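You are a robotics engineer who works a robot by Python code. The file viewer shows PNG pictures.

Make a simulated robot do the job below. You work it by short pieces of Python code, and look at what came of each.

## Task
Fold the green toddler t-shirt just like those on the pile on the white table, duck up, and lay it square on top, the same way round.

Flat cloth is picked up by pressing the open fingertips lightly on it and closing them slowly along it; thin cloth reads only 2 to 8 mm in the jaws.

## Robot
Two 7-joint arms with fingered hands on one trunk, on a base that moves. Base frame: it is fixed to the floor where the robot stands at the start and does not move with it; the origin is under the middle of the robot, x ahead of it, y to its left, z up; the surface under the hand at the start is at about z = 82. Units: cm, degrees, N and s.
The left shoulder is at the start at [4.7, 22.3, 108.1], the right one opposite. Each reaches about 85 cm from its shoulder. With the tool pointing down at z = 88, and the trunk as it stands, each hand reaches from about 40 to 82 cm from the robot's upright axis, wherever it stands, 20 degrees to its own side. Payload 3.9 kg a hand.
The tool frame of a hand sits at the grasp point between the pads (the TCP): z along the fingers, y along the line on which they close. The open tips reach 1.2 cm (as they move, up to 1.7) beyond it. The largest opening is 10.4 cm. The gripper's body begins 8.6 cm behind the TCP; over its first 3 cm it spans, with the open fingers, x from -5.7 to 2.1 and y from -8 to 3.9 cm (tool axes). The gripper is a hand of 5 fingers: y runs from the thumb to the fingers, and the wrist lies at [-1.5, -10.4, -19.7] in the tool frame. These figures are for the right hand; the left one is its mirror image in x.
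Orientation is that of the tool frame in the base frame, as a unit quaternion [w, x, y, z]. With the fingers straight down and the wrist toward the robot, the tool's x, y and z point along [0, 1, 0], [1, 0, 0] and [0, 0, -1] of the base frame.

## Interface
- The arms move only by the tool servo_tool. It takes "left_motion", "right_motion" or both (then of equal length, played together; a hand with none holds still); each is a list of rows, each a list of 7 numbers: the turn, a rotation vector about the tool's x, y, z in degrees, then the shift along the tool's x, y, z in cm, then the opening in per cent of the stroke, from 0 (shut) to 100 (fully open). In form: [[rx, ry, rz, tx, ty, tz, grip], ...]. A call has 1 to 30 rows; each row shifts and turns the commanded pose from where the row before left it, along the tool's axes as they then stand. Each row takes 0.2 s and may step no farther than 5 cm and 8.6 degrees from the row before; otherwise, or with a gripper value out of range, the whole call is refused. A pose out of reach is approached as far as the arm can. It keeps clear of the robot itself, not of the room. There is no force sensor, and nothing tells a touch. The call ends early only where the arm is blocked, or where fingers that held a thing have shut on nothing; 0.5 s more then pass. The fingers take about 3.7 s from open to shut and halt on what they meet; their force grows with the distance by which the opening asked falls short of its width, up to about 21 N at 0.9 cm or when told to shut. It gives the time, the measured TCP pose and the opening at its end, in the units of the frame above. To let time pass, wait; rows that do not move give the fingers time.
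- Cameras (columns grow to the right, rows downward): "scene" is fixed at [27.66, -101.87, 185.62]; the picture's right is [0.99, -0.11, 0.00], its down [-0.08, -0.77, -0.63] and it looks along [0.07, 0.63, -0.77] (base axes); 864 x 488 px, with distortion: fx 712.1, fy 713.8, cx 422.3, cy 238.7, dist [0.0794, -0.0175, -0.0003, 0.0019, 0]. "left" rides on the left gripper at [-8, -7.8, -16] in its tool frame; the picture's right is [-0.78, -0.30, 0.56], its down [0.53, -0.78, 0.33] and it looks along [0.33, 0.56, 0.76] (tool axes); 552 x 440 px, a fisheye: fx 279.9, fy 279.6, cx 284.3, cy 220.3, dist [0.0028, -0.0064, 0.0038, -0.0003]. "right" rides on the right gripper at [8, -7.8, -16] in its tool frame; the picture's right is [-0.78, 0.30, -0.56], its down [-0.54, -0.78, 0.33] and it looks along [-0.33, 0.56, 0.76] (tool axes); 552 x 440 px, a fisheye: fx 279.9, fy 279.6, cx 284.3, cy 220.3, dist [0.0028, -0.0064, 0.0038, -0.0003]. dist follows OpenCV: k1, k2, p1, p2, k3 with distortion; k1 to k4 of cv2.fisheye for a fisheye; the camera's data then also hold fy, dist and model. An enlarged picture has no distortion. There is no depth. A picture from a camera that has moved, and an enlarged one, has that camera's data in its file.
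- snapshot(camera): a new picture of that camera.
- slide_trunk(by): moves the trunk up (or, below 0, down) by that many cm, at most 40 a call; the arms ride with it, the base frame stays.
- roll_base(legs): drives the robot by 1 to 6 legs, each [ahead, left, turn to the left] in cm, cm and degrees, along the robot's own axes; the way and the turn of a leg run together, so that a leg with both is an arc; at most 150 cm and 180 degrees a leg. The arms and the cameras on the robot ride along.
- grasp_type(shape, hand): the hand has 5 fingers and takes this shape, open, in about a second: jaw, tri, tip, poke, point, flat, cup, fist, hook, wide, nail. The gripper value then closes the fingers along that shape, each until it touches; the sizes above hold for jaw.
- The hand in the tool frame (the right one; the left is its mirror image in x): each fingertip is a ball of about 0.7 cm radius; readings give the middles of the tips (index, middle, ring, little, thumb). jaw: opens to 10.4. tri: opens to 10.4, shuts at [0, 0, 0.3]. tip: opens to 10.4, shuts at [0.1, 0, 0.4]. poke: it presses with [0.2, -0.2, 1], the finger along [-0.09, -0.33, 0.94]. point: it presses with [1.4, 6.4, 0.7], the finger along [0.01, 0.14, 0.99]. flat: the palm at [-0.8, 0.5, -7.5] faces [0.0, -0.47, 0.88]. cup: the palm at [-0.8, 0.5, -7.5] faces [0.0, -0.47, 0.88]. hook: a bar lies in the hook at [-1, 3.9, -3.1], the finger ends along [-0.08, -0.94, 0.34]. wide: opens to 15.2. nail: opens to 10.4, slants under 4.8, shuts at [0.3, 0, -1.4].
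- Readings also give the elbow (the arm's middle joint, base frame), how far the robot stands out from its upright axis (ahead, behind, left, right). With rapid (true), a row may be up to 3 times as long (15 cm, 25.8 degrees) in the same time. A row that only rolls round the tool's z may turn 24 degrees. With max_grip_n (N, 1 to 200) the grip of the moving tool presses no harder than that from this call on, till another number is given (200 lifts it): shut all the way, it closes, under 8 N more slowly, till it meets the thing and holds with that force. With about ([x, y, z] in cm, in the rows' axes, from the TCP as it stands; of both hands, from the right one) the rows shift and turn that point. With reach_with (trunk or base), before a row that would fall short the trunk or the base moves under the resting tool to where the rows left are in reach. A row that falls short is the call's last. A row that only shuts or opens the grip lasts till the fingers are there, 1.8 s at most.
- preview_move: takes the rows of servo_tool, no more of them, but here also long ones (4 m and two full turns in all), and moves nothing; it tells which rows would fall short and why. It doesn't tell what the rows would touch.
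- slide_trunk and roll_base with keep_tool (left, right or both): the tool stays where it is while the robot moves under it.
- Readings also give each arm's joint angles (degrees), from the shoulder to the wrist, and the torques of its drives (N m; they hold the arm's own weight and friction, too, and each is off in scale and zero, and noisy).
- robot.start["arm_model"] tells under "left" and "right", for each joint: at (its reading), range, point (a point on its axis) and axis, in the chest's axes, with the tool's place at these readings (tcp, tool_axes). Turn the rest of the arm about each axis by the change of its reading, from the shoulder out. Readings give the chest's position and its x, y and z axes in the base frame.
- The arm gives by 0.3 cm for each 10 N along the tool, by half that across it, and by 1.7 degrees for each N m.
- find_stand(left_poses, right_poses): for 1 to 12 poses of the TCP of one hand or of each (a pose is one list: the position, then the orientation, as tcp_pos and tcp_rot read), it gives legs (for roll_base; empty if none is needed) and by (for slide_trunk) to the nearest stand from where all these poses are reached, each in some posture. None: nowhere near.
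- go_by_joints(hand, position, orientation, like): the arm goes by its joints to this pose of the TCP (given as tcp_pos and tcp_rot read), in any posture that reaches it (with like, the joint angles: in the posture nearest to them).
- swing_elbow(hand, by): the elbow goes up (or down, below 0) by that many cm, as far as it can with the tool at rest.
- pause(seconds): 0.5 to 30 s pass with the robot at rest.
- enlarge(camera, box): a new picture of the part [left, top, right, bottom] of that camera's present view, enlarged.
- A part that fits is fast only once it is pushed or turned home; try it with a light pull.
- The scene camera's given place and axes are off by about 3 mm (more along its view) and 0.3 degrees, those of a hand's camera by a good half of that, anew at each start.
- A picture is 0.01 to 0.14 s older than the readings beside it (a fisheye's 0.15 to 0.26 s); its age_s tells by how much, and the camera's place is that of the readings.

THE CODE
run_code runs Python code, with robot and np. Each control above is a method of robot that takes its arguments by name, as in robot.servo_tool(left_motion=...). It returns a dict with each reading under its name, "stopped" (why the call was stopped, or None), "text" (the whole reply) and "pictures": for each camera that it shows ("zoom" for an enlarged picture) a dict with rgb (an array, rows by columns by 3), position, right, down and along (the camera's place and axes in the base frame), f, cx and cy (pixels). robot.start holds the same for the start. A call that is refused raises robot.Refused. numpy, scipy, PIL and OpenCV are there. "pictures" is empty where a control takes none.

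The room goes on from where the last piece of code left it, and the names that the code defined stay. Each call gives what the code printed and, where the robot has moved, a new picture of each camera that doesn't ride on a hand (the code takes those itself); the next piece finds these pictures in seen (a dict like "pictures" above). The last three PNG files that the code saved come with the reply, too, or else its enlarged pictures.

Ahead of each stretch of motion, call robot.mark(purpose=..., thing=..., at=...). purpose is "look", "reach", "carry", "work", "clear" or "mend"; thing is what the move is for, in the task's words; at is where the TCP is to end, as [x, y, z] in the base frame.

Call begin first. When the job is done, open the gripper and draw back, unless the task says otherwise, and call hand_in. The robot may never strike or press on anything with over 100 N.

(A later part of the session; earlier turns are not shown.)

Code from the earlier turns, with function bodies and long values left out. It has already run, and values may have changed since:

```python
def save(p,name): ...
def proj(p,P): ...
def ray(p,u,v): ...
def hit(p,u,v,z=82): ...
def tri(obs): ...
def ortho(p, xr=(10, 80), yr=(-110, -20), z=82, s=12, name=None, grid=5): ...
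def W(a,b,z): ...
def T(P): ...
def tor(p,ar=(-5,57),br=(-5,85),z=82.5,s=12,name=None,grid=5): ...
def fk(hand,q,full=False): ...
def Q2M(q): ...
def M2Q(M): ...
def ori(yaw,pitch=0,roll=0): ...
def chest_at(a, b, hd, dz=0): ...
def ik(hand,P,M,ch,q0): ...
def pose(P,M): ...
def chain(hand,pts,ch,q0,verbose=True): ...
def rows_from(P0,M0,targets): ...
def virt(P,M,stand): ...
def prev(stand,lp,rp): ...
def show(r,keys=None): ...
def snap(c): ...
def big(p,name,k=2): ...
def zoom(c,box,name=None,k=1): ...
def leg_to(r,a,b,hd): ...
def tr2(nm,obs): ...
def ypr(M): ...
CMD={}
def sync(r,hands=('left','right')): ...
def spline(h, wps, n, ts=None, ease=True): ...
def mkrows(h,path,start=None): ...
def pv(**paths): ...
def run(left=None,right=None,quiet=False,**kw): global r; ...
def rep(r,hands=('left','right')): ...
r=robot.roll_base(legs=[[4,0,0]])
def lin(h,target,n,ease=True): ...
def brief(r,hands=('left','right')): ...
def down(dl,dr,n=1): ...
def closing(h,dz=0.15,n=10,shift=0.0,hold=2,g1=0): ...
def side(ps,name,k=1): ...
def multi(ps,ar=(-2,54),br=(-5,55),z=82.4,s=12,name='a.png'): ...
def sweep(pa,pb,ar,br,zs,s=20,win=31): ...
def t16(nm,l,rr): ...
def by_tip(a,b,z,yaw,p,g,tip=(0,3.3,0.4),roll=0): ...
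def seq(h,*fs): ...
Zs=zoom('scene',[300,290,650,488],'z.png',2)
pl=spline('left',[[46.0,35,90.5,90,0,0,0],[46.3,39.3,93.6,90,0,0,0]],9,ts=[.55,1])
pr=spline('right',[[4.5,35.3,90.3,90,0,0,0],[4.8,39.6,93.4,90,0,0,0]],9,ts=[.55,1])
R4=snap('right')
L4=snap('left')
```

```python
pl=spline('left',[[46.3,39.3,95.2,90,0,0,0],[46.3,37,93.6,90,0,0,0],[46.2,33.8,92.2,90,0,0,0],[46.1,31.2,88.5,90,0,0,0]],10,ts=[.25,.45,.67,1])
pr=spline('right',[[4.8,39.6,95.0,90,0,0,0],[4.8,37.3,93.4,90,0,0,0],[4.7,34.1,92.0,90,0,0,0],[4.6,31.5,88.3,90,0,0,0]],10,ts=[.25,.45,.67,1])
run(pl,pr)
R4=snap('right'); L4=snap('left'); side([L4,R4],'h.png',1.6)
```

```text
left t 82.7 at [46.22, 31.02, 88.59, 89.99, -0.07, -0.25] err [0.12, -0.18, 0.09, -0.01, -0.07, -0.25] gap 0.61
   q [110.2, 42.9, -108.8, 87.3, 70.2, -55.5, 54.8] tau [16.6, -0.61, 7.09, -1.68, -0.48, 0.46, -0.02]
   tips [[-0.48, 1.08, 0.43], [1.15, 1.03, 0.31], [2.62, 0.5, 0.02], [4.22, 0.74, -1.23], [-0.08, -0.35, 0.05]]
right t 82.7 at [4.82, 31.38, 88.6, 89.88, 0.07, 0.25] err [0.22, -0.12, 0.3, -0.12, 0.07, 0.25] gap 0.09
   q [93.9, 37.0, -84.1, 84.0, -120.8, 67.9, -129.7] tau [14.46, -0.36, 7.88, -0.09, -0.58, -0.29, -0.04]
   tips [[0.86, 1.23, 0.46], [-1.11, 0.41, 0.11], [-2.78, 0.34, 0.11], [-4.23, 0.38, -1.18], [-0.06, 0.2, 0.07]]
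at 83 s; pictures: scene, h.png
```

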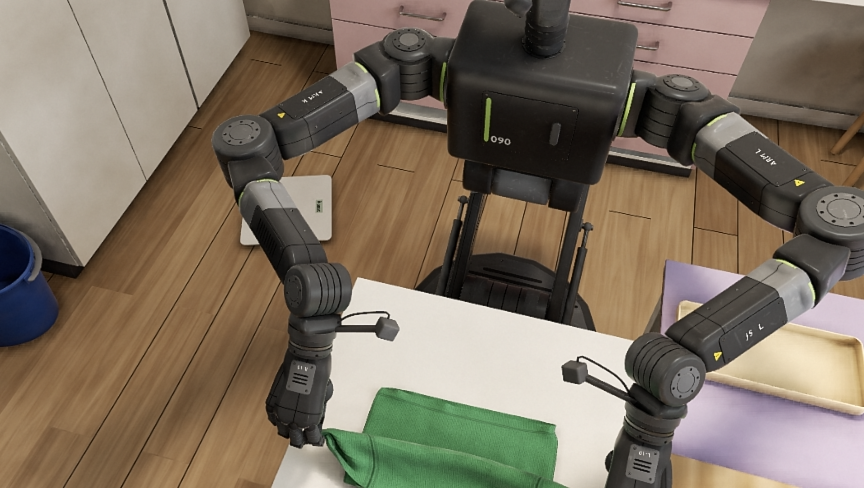

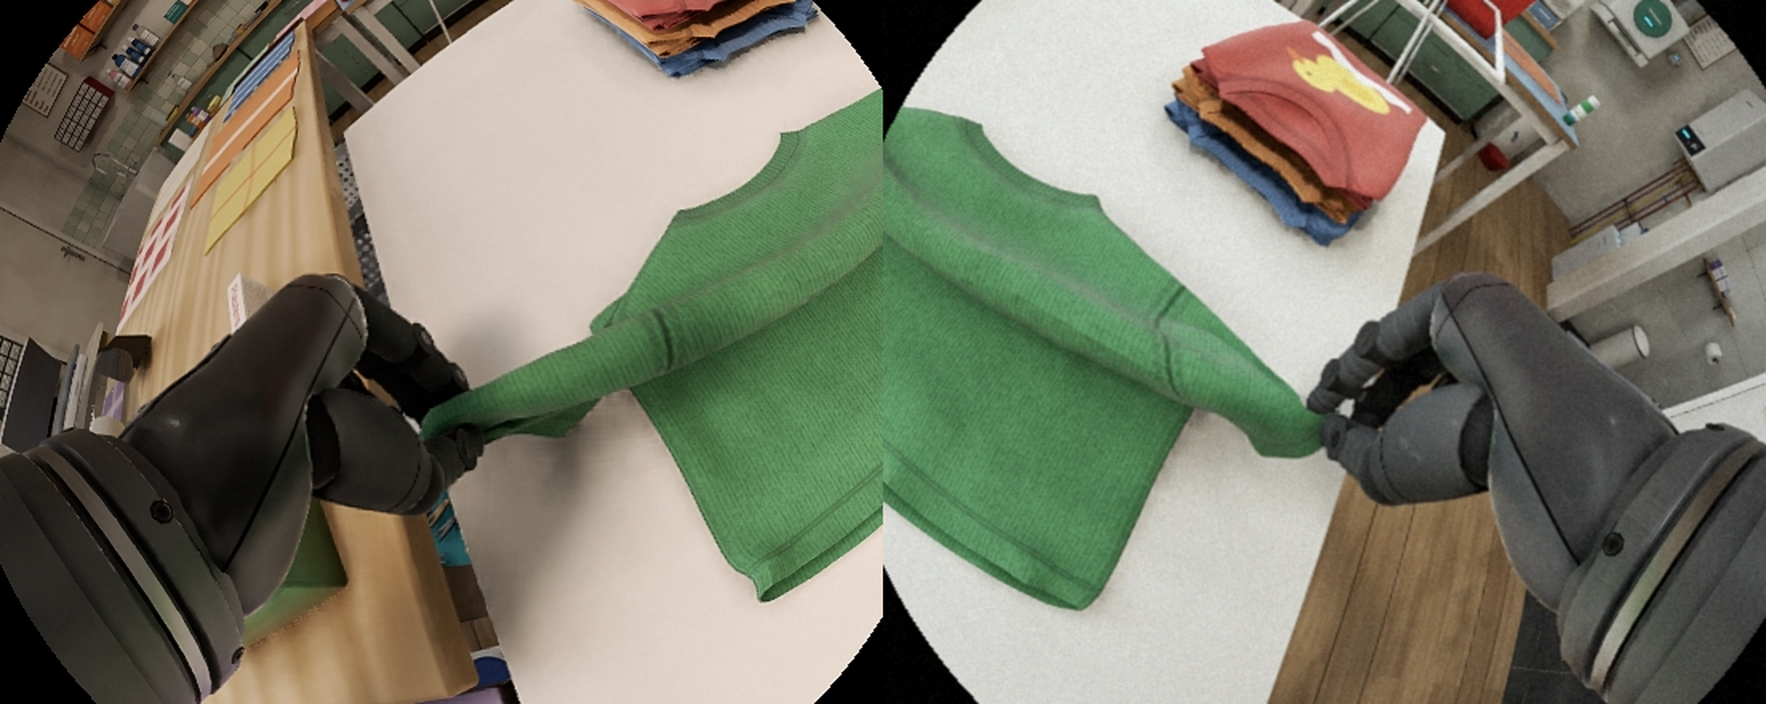

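```python
S5=snap('scene')
pl=seq('left',lambda h:lin(h,[46.1,29.3,83.8,90,0,0,0],5),lambda h:lin(h,[46.1,29.3,83.6,90,0,0,52],8,ease=False),
       lambda h:spline(h,[[46,29,89,90,0,0,52],[36,23,92,90,-6,0,50],by_tip(23.8,21.2,87.5,90,-12,50)],12,ts=[.25,.6,1]))
pr=seq('right',lambda h:lin(h,[4.5,29.8,84.4,90,0,0,0],5)); pr=np.vstack([pr,np.repeat(pr[-1:],len(pl)-len(pr),0)])
q=pv(left=pl,right=pr)
if 'every row' in q['text']:
    run(pl,pr)
    R4=snap('right'); L4=snap('left'); side([L4,R4],'h.png',1.6)
    multi([R4,L4,S5],br=(-5,55),s=11,z=82.5)
```

```text
every row is in reach

left t 91.6 at [23.96, 17.94, 88.67, 89.86, -12.04, 0.11] err [0.16, -0.12, 0.09, -0.14, -0.04, 0.11] gap 5.28
   q [112.0, 18.1, -104.8, 97.0, 77.4, -74.1, 83.1] tau [16.26, 1.11, 6.79, -1.38, -0.59, 0.21, -0.01]
   tips [[-0.57, 3.34, 0.5], [1.09, 3.38, 0.38], [2.68, 3.34, 0.01], [4.31, 3.55, -1.25], [0.09, -3.46, 0.29]]
right t 91.6 at [4.65, 29.72, 84.66, 89.88, 0.07, 0.25] err [0.15, -0.08, 0.26, -0.12, 0.07, 0.25] gap 0.09
   q [89.9, 39.1, -85.7, 88.1, -125.0, 65.3, -125.6] tau [13.94, 0.19, 7.79, 0.42, -0.71, -0.27, 0.01]
   tips [[0.86, 1.23, 0.46], [-1.11, 0.41, 0.11], [-2.78, 0.34, 0.11], [-4.23, 0.38, -1.18], [-0.06, 0.2, 0.07]]
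at 92 s; pictures: scene, h.png, a.png
```

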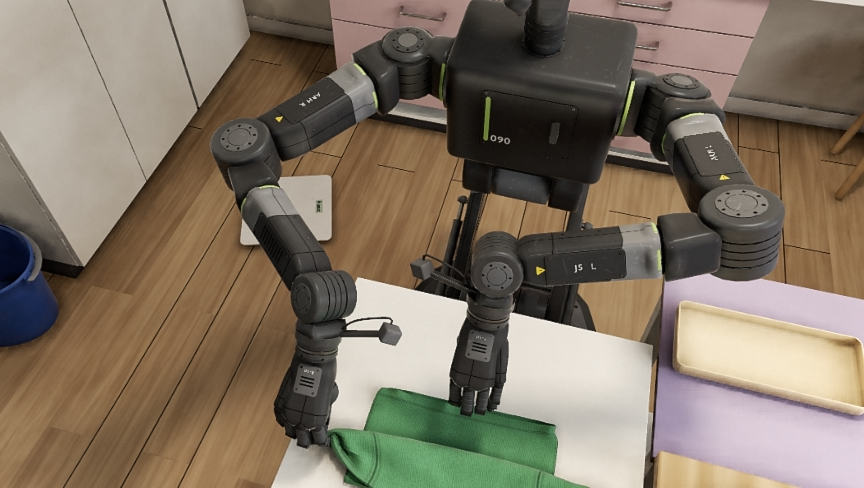

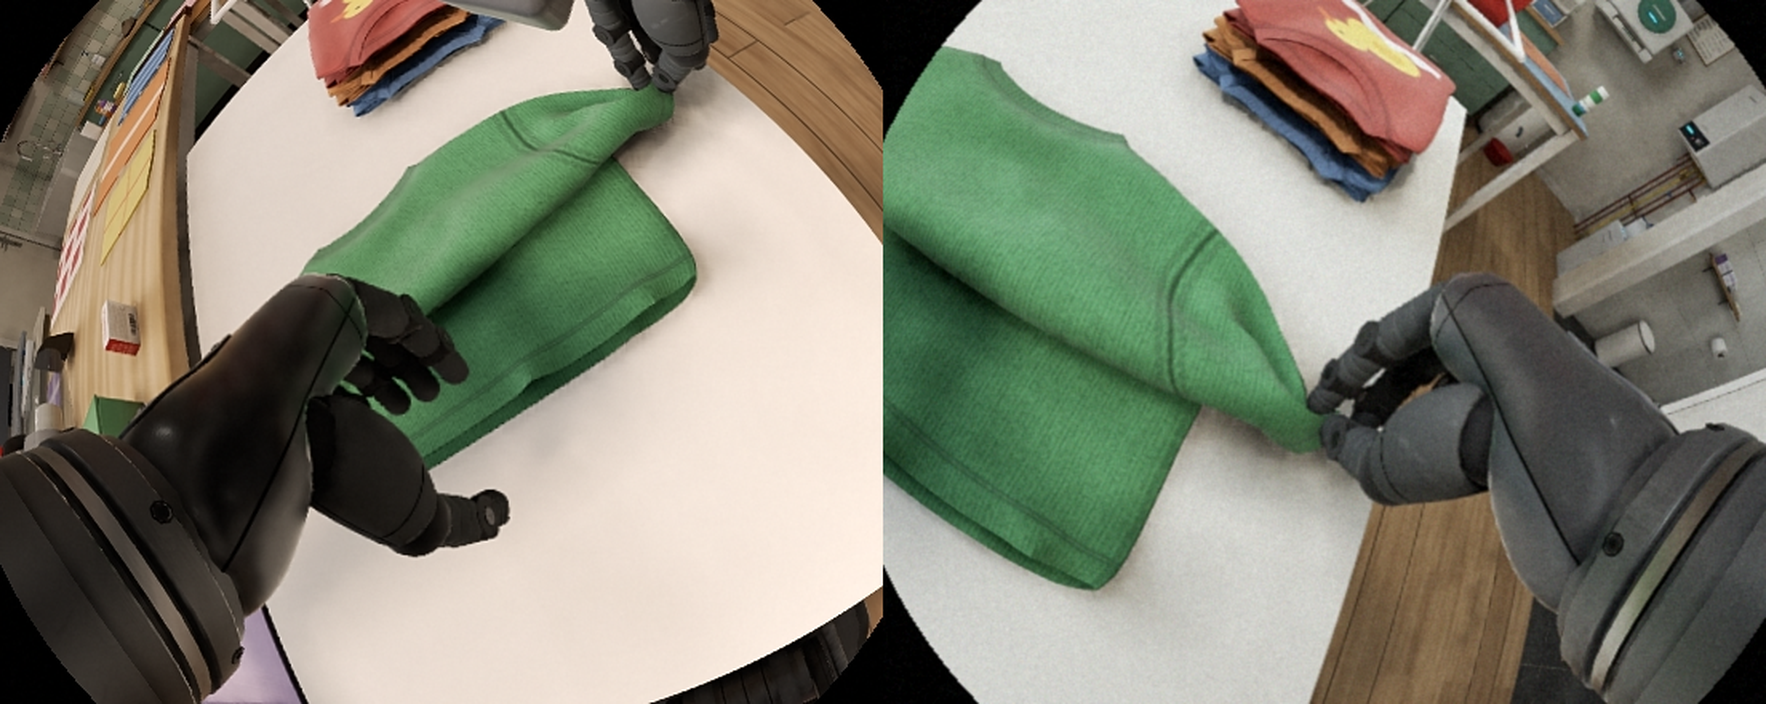

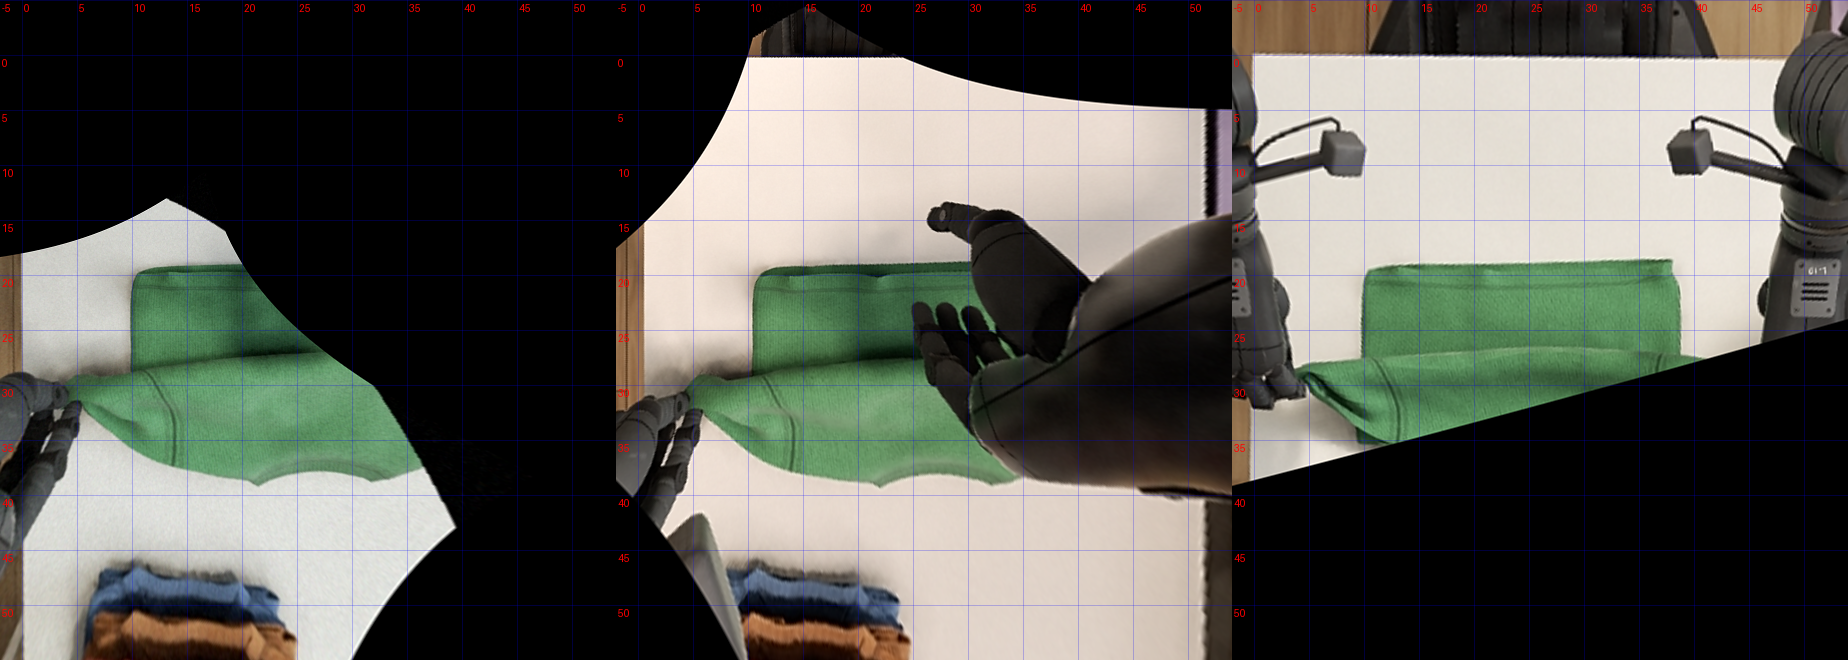

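```python
def pad(p,n): return np.vstack([p,np.repeat(p[-1:],n-len(p),0)]) if len(p)<n else p
def lead(h,p,n): return np.vstack([np.repeat(CMD[h][None],n-len(p),0),p]) if len(p)<n else p
robot.mark(purpose='mend',thing='green t-shirt (pull it flat)',at=[float(x) for x in W(24,0,84)])
tR=(-0.25,1.5,0.4)
pr=seq('right',lambda h:lin(h,[4.5,29.8,83.8,90,0,0,42],7,ease=False),
       lambda h:spline(h,[[5,30,89.5,90,0,0,40],[17,34,91,80,-8,0,22],by_tip(26.0,37.3,86,72,-14,15,tR),by_tip(26.0,37.2,82.55,72,-14,15,tR)],16,ts=[.2,.5,.78,1]))
tL=(0.25,3.3,0.4)
pl=seq('left',lambda h:spline(h,[by_tip(24.2,20.8,86.5,132,-12,50,tL),by_tip(24.2,20.7,82.65,132,-12,50,tL)],16,ts=[.7,1]))
pl=lead('left',pl,len(pr))
q=pv(left=pl,right=pr)
if 'every row' in q['text']:
    run(pl,pr)
    R4=snap('right'); L4=snap('left'); side([L4,R4],'h.png',1.6)
```

```text
right hand would fall short: row 19 (row 19: joint 7 at its end (1 is at the shoulder); short by 0.5 cm and 0.0 degrees; the last pose is in reach with the trunk moved by -15.0 cm; with reach_with the robot looks for a place from which the rows are in reach)
at 92 s; pictures: scene
```

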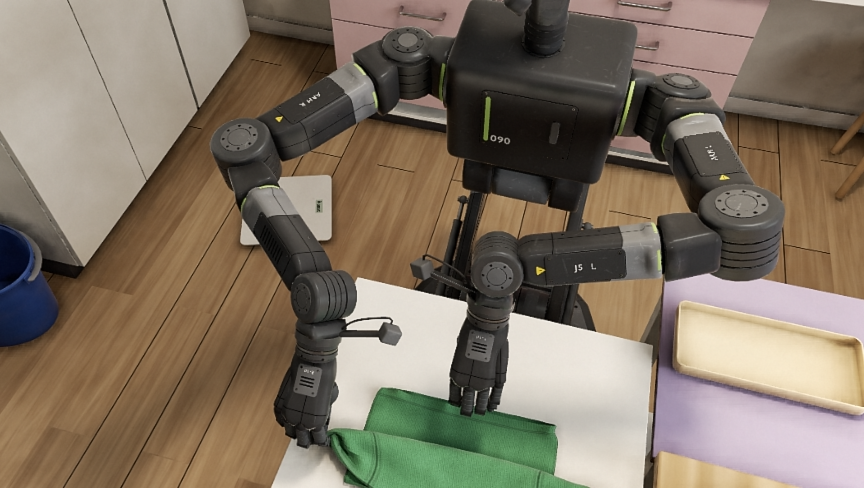

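```python
def segd(p1,q1,p2,q2):
    t=np.linspace(0,1,15)[:,None]; A=p1+(q1-p1)*t; B=p2+(q2-p2)*t
    return np.linalg.norm(A[:,None]-B[None],axis=2).min()
def parts(h,c,q):
    P=W(*c[:3]); M=ori(*c[3:6]); s=1 if h=='right' else -1
    f=lambda x,y,z:T(P+M@np.array([s*x,y,z]))
    ch=(np.array(r['chest position']),np.array(r['chest axes']).T)
    q,e,el=ik(h,P,M,ch,q)
    return q,e,{'fore':(el,f(-1.5,-10.4,-19.7),4.8),'palm':(f(-1.5,-10.4,-19.7),f(-1.5,0,-8),4.3),'fing':(f(-1.5,2.5,-6),f(-1,0.7+c[6]*.05,0),2.5),'cam':(f(8.3,-8,-16.3),f(2,-7,-15.5),2.0)}
def clear(pl,pr):
    ql=r['left_joint angles']; qr=r['right_joint angles']; out=[]
    for i,(a,b) in enumerate(zip(pl,pr)):
        ql,el,A=parts('left',a,ql); qr,er,B=parts('right',b,qr)
        d=min((segd(A[k][0],A[k][1],B[m][0],B[m][1])-A[k][2]-B[m][2],k,m) for k in A for m in B)
        out.append((round(d[0],1),i,d[1],d[2]))
    print('min clearance',min(out),'end',out[-1])
pr=seq('right',lambda h:lin(h,[4.5,29.8,83.8,90,0,0,42],7,ease=False),
       lambda h:spline(h,[[5,30,89.5,90,0,0,40],[17,34,91,85,-2,0,22],by_tip(25.8,37.3,86,80,-5,14,tR),by_tip(25.8,37.2,82.55,80,-5,14,tR)],16,ts=[.2,.5,.78,1]))
pl=seq('left',lambda h:spline(h,[by_tip(24.2,20.8,87,135,-12,50,tL),by_tip(24.2,20.7,82.65,135,-12,50,tL)],len(pr),ts=[.6,1]))
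clear(pl,pr)
q=pv(left=pl,right=pr)
```

```text
min clearance (np.float64(3.0), 22, 'palm', 'fore') end (np.float64(3.0), 22, 'palm', 'fore')
every row is in reach
at 92 s; pictures: scene
```

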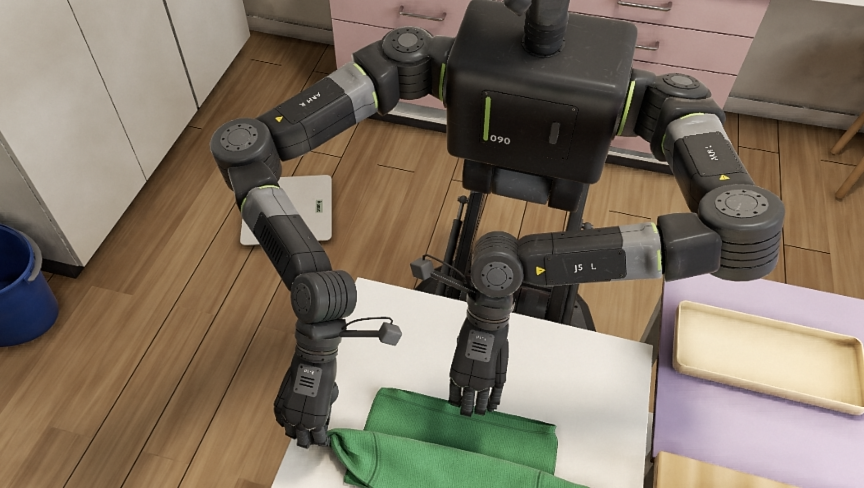

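```python
run(pl,pr)
pl=lin('left',by_tip(25.3,11,82.65,128,-14,50,tL),9)
clear(pl,np.repeat(CMD['right'][None],len(pl),0))
run(pl,None)
R4=snap('right'); L4=snap('left'); side([L4,R4],'h.png',1.6)
```

```text
left t 96.6 at [26.49, 18.16, 83.97, 134.8, -11.75, -0.23] err [0.25, -0.14, 0.24, -0.2, 0.25, -0.23] gap 5.28
   q [104.3, 27.0, -104.0, 96.2, 82.9, -55.9, 29.1] tau [14.14, 0.67, 5.72, -0.45, -0.02, 0.34, 0.0]
   tips [[-0.57, 3.34, 0.5], [1.11, 3.37, 0.28], [2.68, 3.34, 0.01], [4.31, 3.55, -1.25], [0.09, -3.46, 0.29]]
right t 96.6 at [26.07, 35.59, 83.35, 79.92, -5.09, 0.2] err [0.28, -0.13, 0.27, -0.08, -0.09, 0.2] gap 1.62
   q [91.5, -1.1, -85.7, 43.3, -116.2, 62.4, -141.9] tau [15.46, -0.14, 4.33, 0.63, -0.57, -0.31, 0.04]
   tips [[0.59, 1.12, 0.27], [-1.1, 1.5, 0.29], [-2.84, 1.01, 0.13], [-4.29, 1.37, -1.24], [0.06, -1.06, 0.17]]
min clearance (np.float64(3.3), 0, 'palm', 'fore') end (np.float64(8.8), 8, 'palm', 'fore')
left t 99.0 at [27.23, 8.32, 84.07, 128.09, -13.68, -0.11] err [0.21, -0.08, 0.23, 0.09, 0.32, -0.11] gap 5.25
   q [107.4, 31.1, -105.8, 118.1, 73.2, -62.1, 55.5] tau [12.86, -0.09, 5.35, -0.25, -0.03, 0.2, -0.05]
   tips [[-0.57, 3.34, 0.5], [0.94, 3.25, 0.31], [2.68, 3.34, 0.01], [4.31, 3.55, -1.25], [0.09, -3.46, 0.29]]
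at 99 s; pictures: scene, h.png
```

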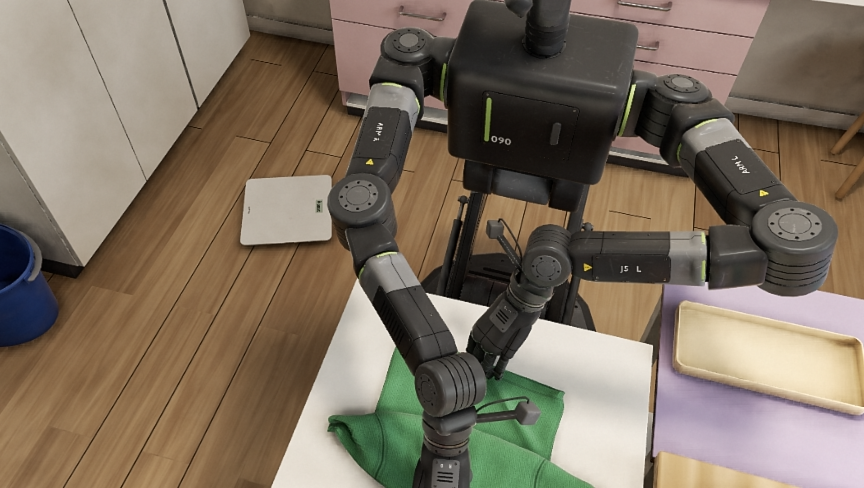

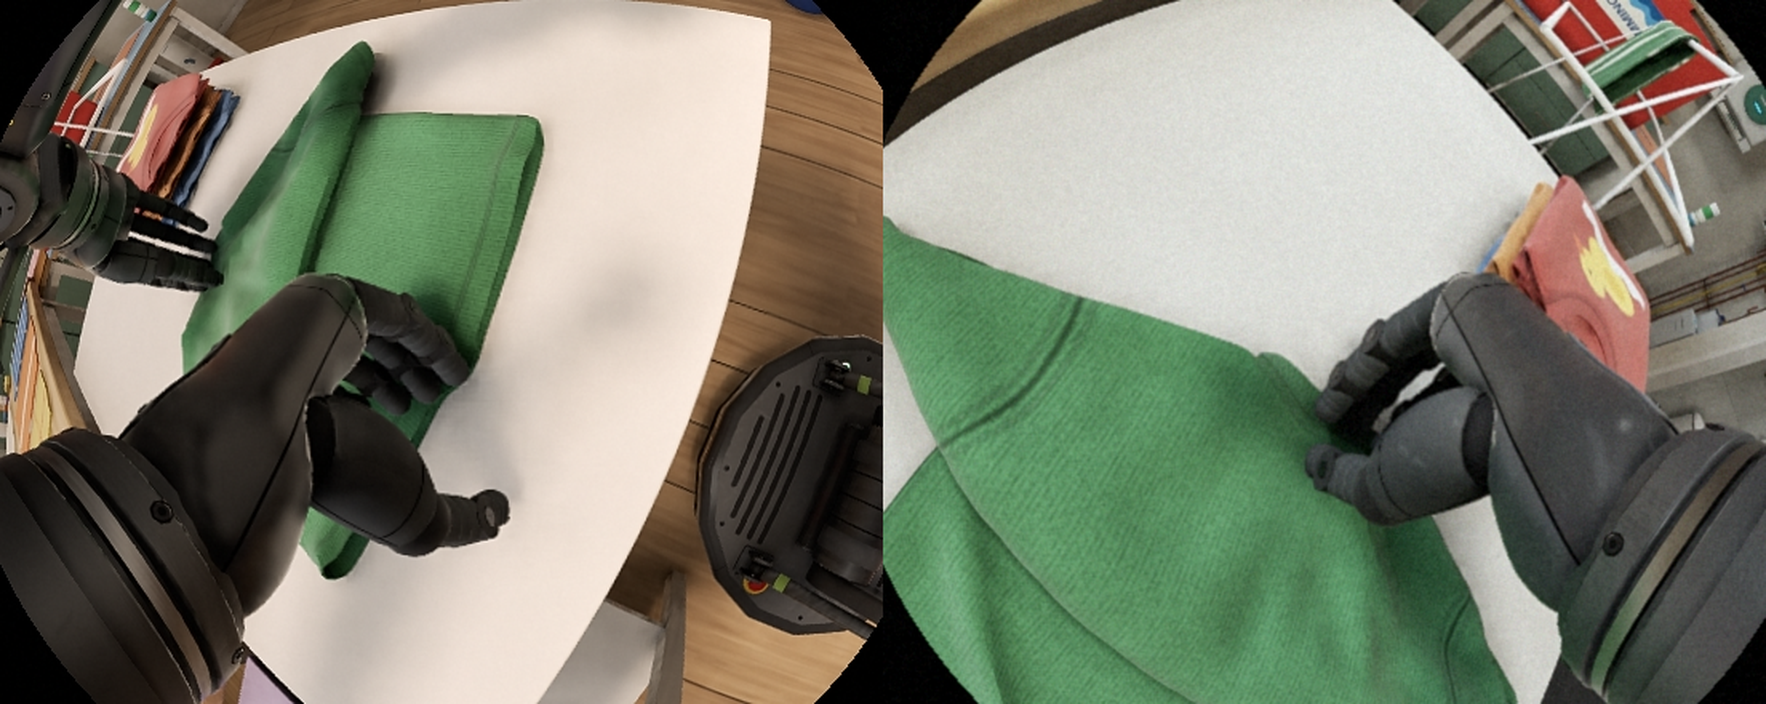

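```python
pl=lin('left',by_tip(25.8,2.2,82.58,124,-17,50,tL),10)
pr=lin('right',by_tip(25.8,39.4,82.55,82,-1,14,tR),10)
q=pv(left=pl,right=pr)
if 'every row' in q['text']:
    run(pl,pr)
    R4=snap('right'); L4=snap('left'); side([L4,R4],'h.png',1.6)
    multi([R4,L4,snap('scene')],br=(-5,55),s=11,z=82.5)
```

```text
every row is in reach

left t 101.6 at [27.52, -0.5, 84.26, 124.03, -16.34, -0.24] err [0.22, -0.04, 0.33, 0.03, 0.66, -0.24] gap 5.19
   q [109.7, 29.5, -106.1, 133.3, 70.4, -69.1, 75.6] tau [11.09, 0.17, 4.06, 0.21, 0.33, 0.14, -0.1]
   tips [[-0.57, 3.34, 0.5], [1.12, 3.25, 0.46], [2.68, 3.34, 0.01], [4.31, 3.55, -1.25], [0.09, -3.46, 0.29]]
right t 101.6 at [26.09, 37.81, 83.23, 82.11, -1.15, -0.02] err [0.25, -0.07, 0.25, 0.11, -0.15, -0.02] gap 1.33
   q [91.5, -3.2, -86.6, 38.7, -118.7, 58.3, -140.4] tau [16.13, -0.73, 4.43, 0.61, -0.48, -0.41, 0.02]
   tips [[0.63, 1.04, 0.43], [-1.1, 1.5, 0.29], [-2.87, 0.79, 0.13], [-4.31, 1.1, -1.17], [0.04, -1.27, 0.26]]
at 102 s; pictures: scene, h.png, a.png
```

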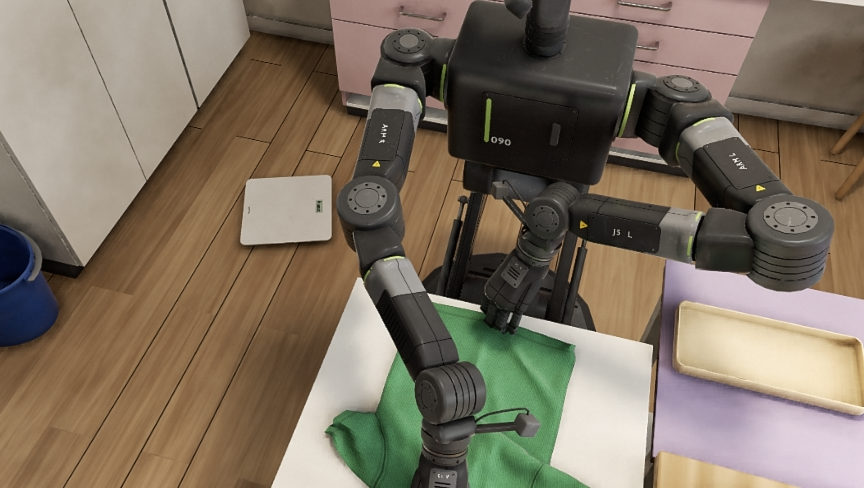

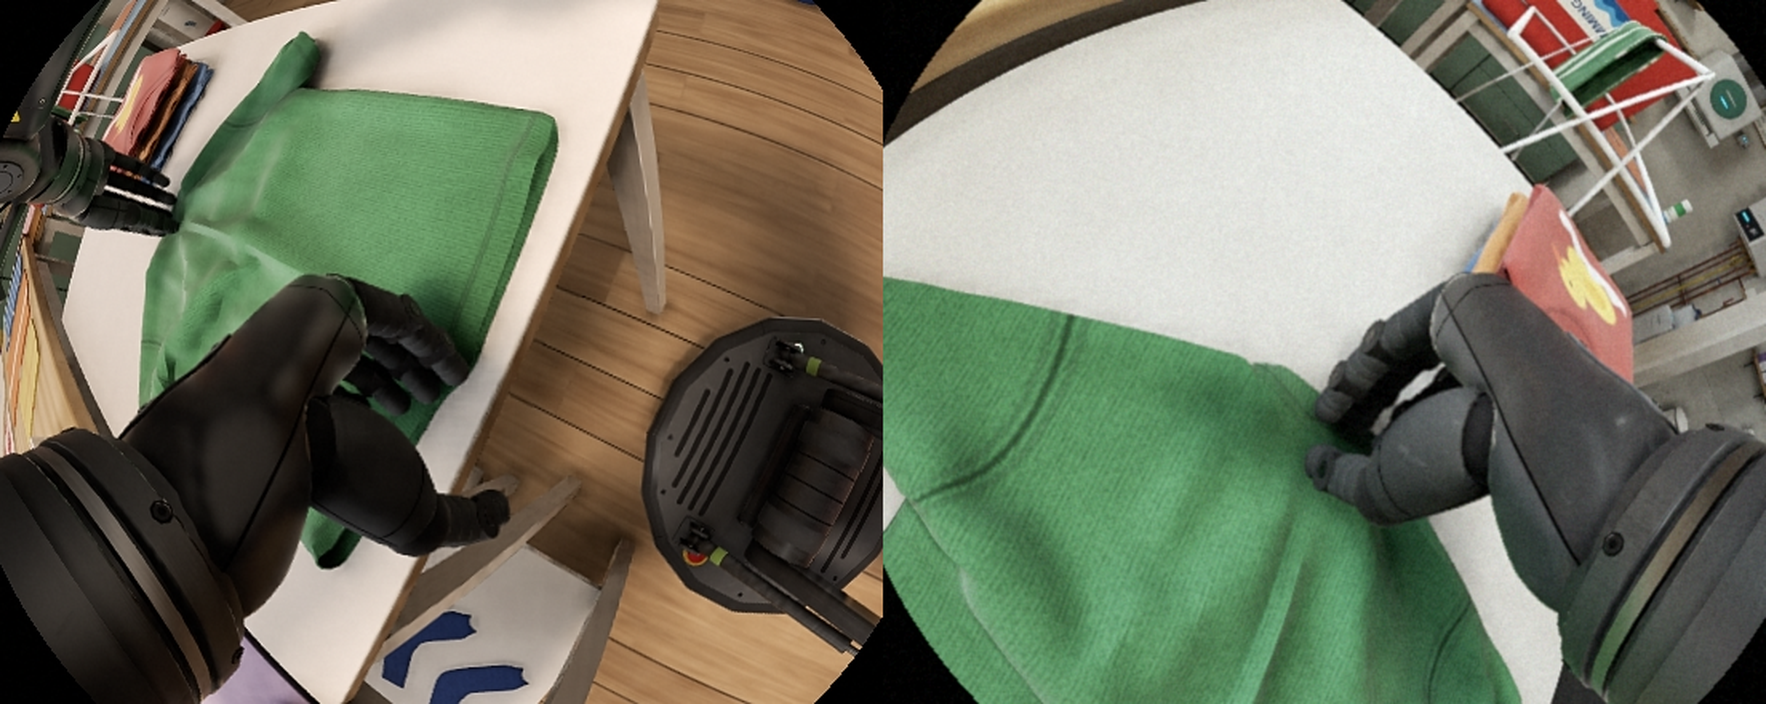

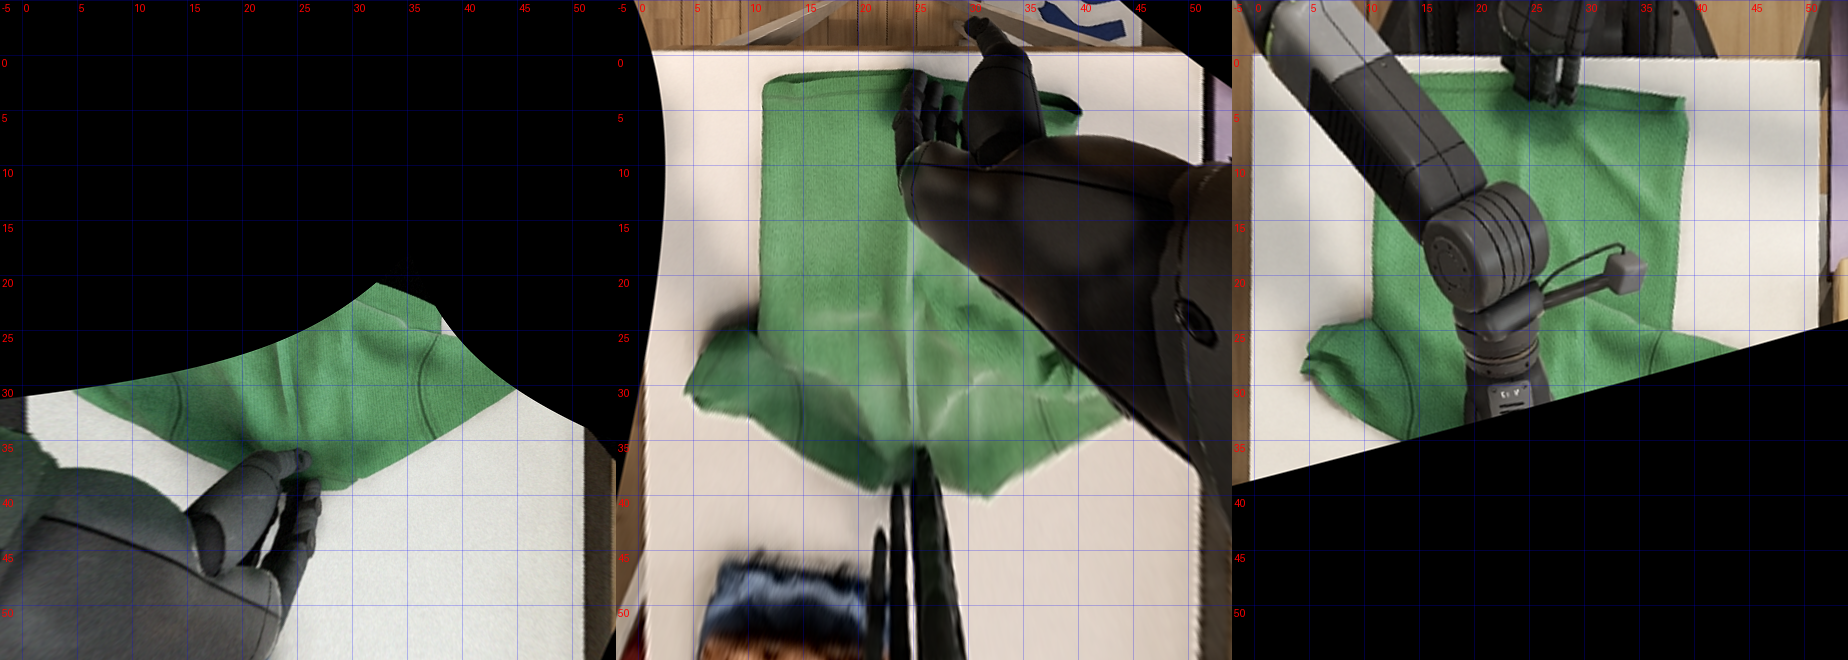

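```python
robot.mark(purpose='reach',thing='sleeves of the green t-shirt',at=[float(x) for x in W(6,28,84)])
pl=spline('left',[[28,0,89,122,-14,0,50],[37,10,96,105,-5,0,50],[44,23,97,90,0,0,50]],13,ts=[.2,.6,1])
pr=spline('right',[[25.3,37.3,88.5,82,0,0,20],[16,33,96,86,0,0,36],[7,25,97,90,0,0,50]],13,ts=[.2,.6,1])
q=pv(left=pl,right=pr)
if 'every row' in q['text']:
    run(pl,pr)
    R4=snap('right'); L4=snap('left'); side([L4,R4],'h.png',1.6)
    multi([R4,L4,snap('scene')],br=(-5,55),s=11,z=82.8)
    Zs=zoom('scene',[300,290,650,488],'z.png',2)
```

```text
every row is in reach

left t 104.8 at [44.19, 22.83, 97.08, 90.22, -0.27, 0.18] err [0.19, -0.17, 0.08, 0.22, -0.27, 0.18] gap 5.22
   q [119.1, 49.6, -102.2, 105.8, 72.9, -70.9, 61.0] tau [14.05, -1.23, 6.98, -1.66, -0.71, 0.39, 0.04]
   tips [[-0.57, 3.34, 0.5], [1.12, 3.25, 0.46], [2.68, 3.34, 0.01], [4.31, 3.55, -1.25], [0.09, -3.46, 0.29]]
right t 104.8 at [7.23, 24.88, 97.25, 89.88, -0.09, -0.13] err [0.23, -0.12, 0.25, -0.12, -0.09, -0.13] gap 5.16
   q [103.6, 40.2, -82.4, 98.5, -114.7, 80.6, -122.4] tau [12.93, -0.86, 7.58, -1.06, -0.67, -0.34, -0.01]
   tips [[0.55, 3.22, 0.42], [-1.1, 3.33, 0.29], [-2.8, 3.26, 0.13], [-4.27, 3.61, -1.24], [0.0, -3.48, 0.32]]
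at 105 s; pictures: scene, h.png, a.png, z.png
```

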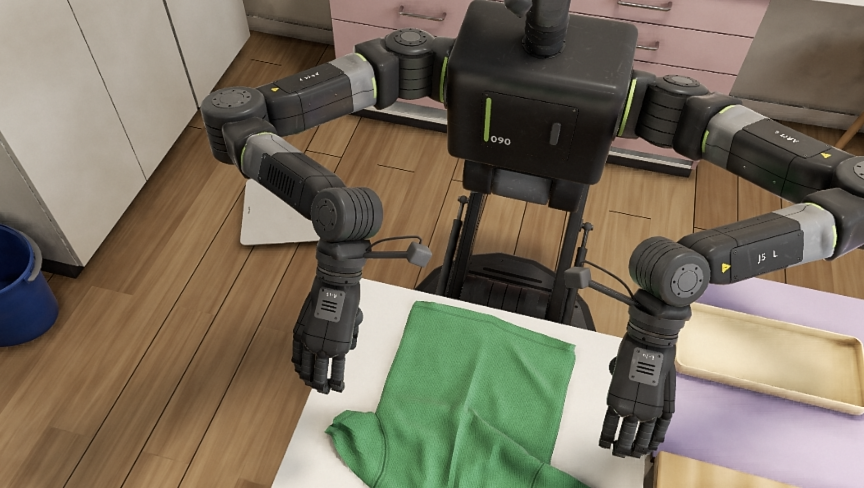

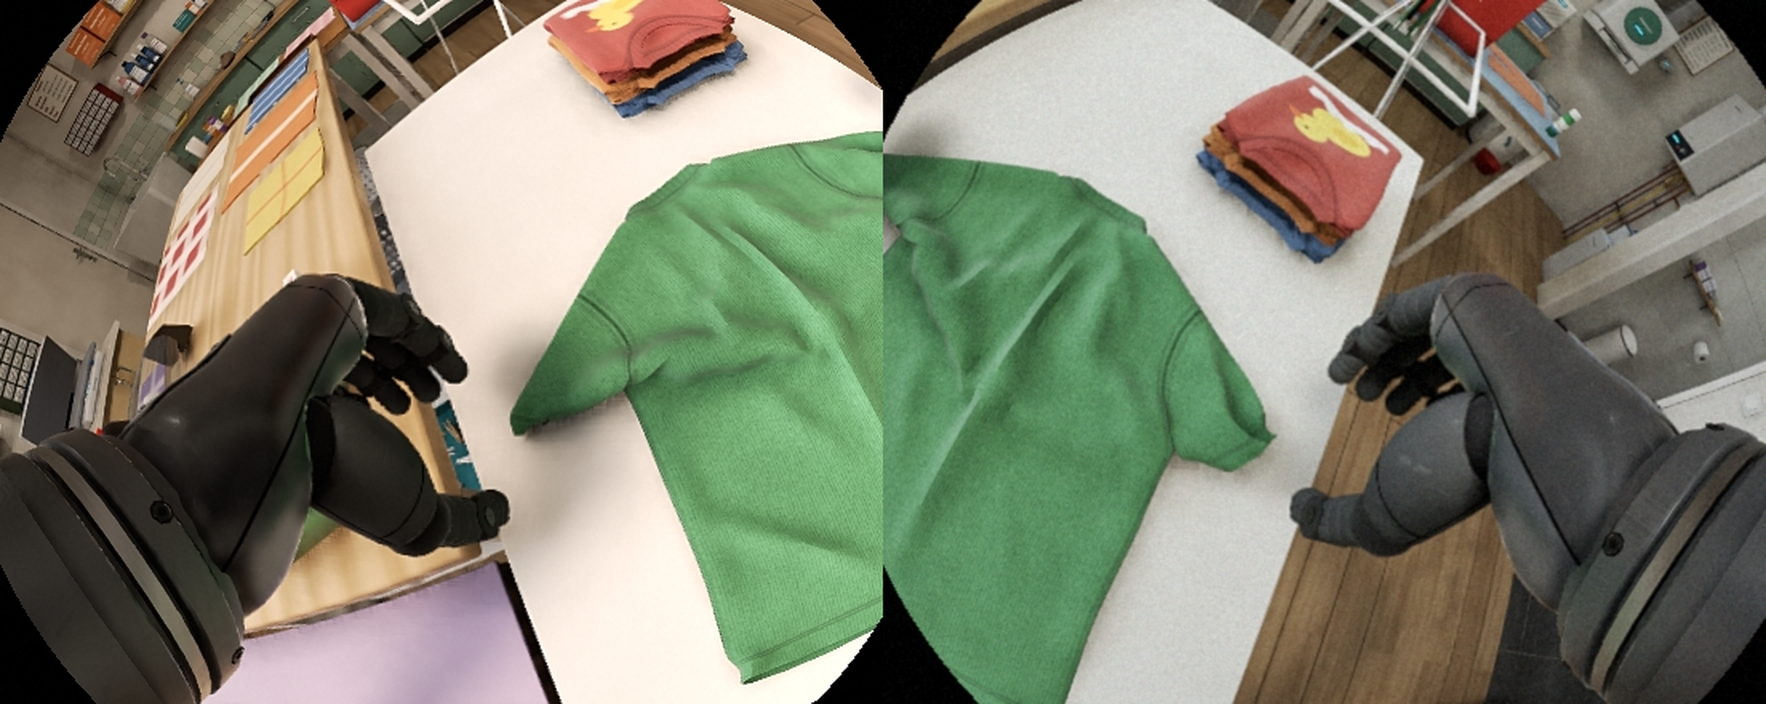

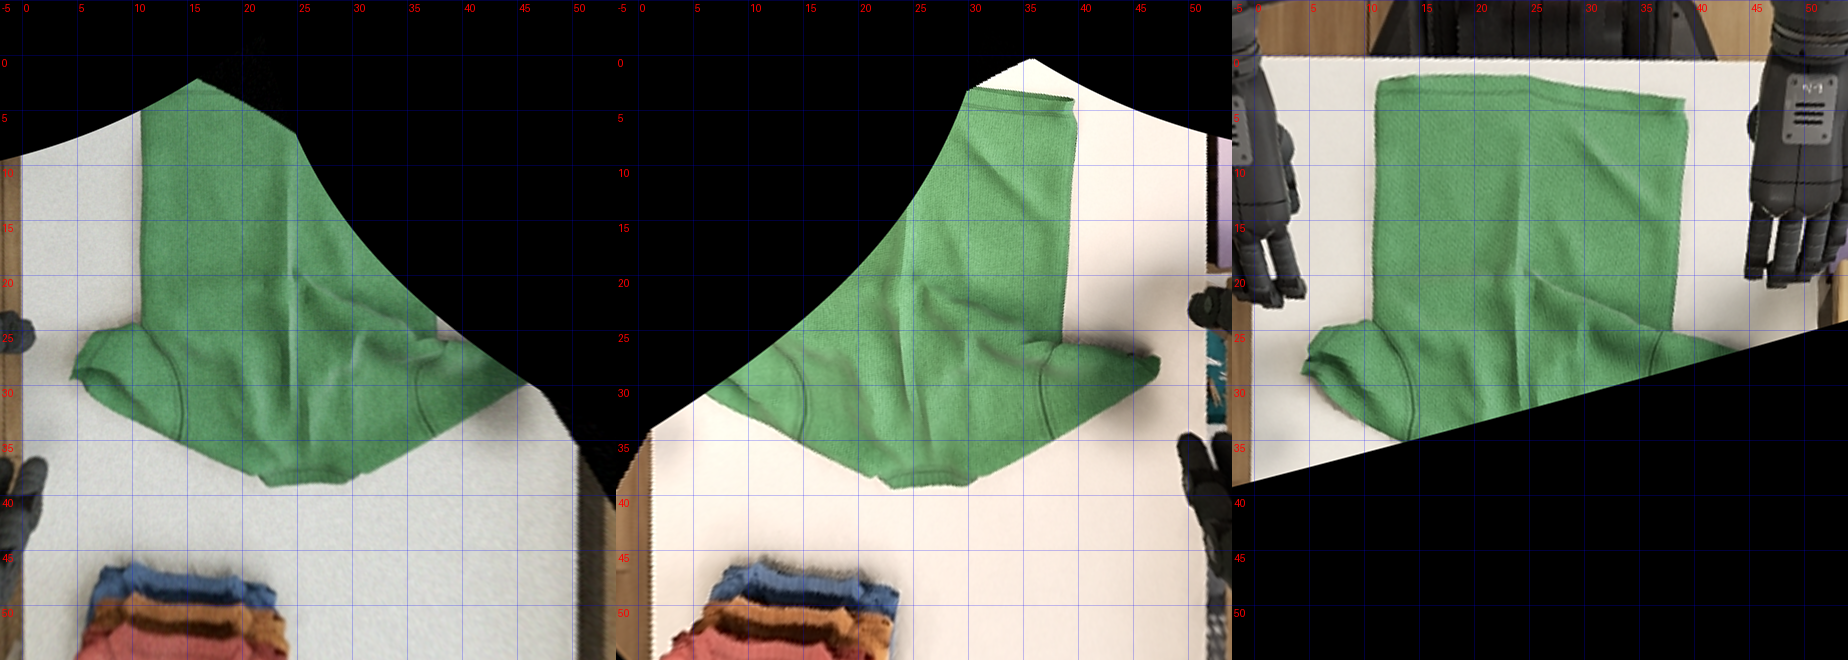

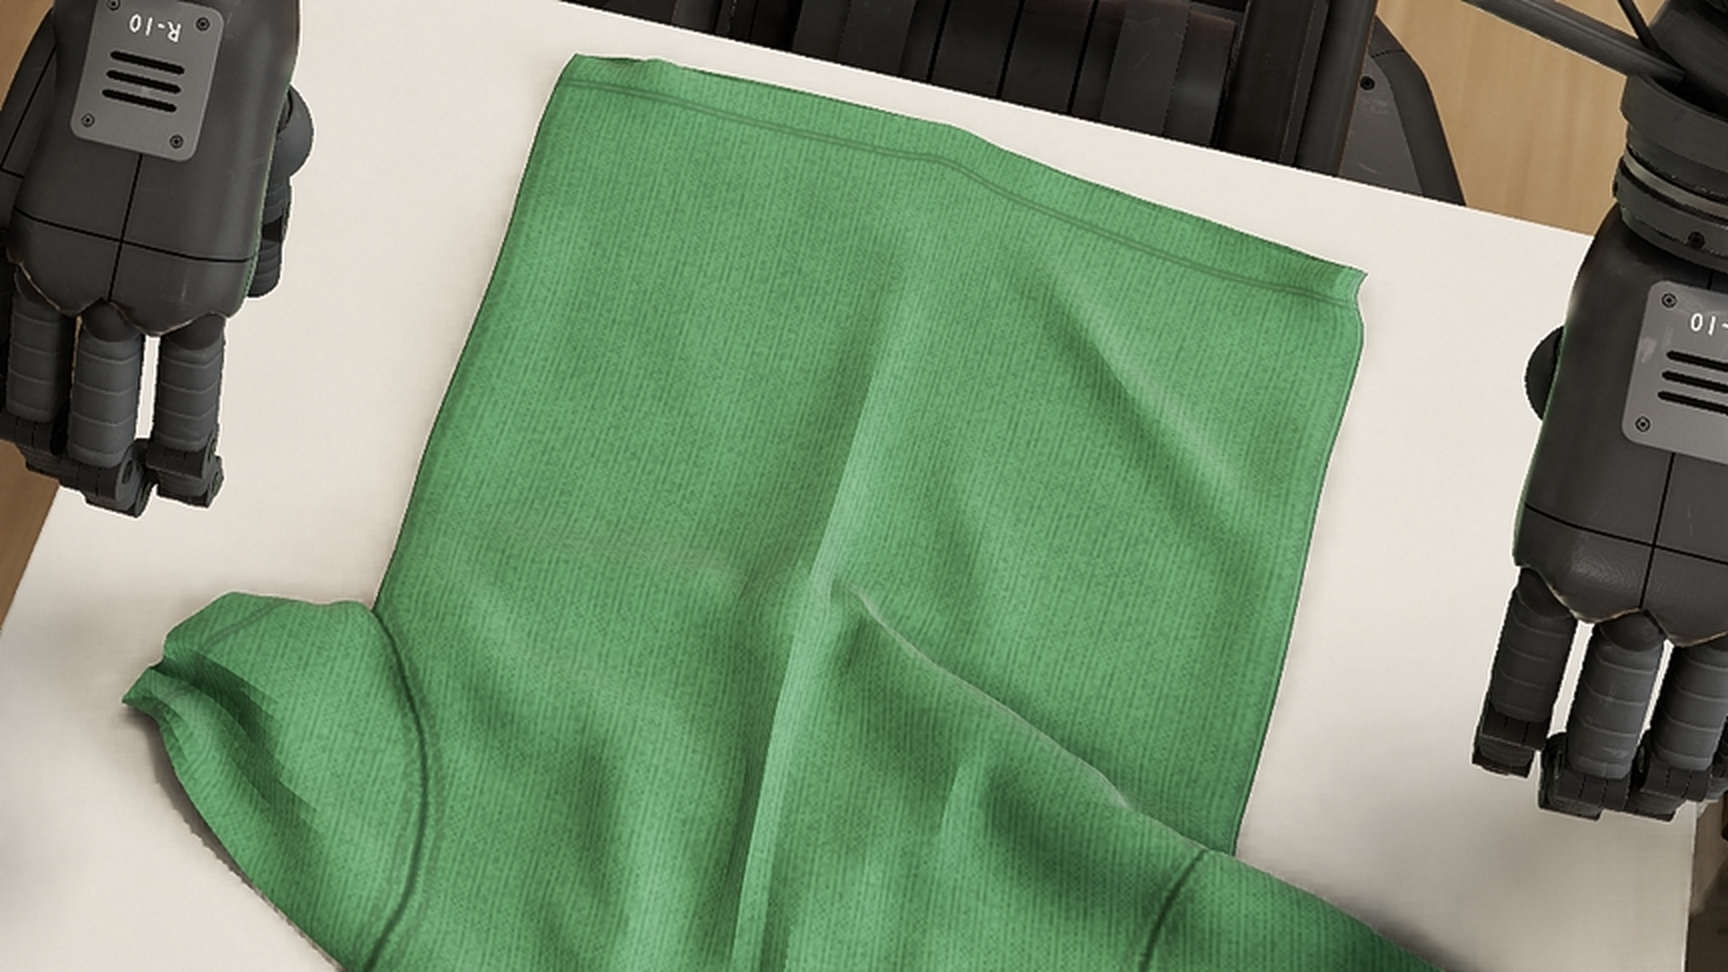

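```python
robot.mark(purpose='work',thing='green t-shirt (smooth it flat)',at=[float(x) for x in W(13,36.2,83.2)])
pl=seq('left',lambda h:spline(h,[[37.4,32.0,87.5,90,0,0,18],[37.0,32.7,82.95,90,0,0,15]],11,ts=[.65,1]),lambda h:lin(h,[39.3,37.4,82.95,90,0,0,15],7),lambda h:spline(h,[[39.3,37.2,87,90,0,0,20],[42,29,95,90,0,0,50]],9,ts=[.35,1]))
pr=seq('right',lambda h:spline(h,[[14.2,32.2,87.5,90,0,0,18],[14.6,32.9,82.82,90,0,0,15]],11,ts=[.65,1]),lambda h:lin(h,[12.9,36.2,82.82,90,0,0,15],7),lambda h:spline(h,[[12.9,36,87,90,0,0,20],[8,28,95,90,0,0,50]],9,ts=[.35,1]))
clear(pl,pr)
q=pv(left=pl,right=pr)
if 'every row' in q['text']:
    run(pl,pr)
    R4=snap('right'); L4=snap('left'); side([L4,R4],'h.png',1.6)
    multi([R4,L4,snap('scene')],br=(-5,55),s=11,z=82.8)
```

```text
min clearance (np.float64(1.8), 9, 'cam', 'cam') end (np.float64(13.4), 26, 'cam', 'cam')
every row is in reach

left t 111.4 at [42.16, 28.79, 95.12, 90.1, -0.13, 0.09] err [0.16, -0.21, 0.12, 0.1, -0.13, 0.09] gap 5.05
   q [114.8, 40.8, -102.8, 92.0, 72.4, -66.1, 57.5] tau [16.89, -1.49, 7.35, -1.53, -0.65, 0.41, 0.07]
   tips [[-0.57, 3.34, 0.5], [1.12, 3.25, 0.46], [2.64, 3.36, 0.1], [4.16, 3.49, -1.16], [-0.01, -3.31, 0.35]]
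right t 111.4 at [8.18, 27.83, 95.2, 89.88, -0.09, -0.13] err [0.18, -0.17, 0.2, -0.12, -0.09, -0.13] gap 5.1
   q [101.2, 36.2, -82.9, 91.6, -116.9, 77.7, -124.5] tau [14.06, -0.67, 7.7, -0.77, -0.75, -0.3, -0.01]
   tips [[0.55, 3.22, 0.42], [-1.08, 3.36, 0.41], [-2.84, 3.4, -0.05], [-4.3, 3.54, -1.21], [0.0, -3.48, 0.32]]
at 111 s; pictures: scene, h.png, a.png
```

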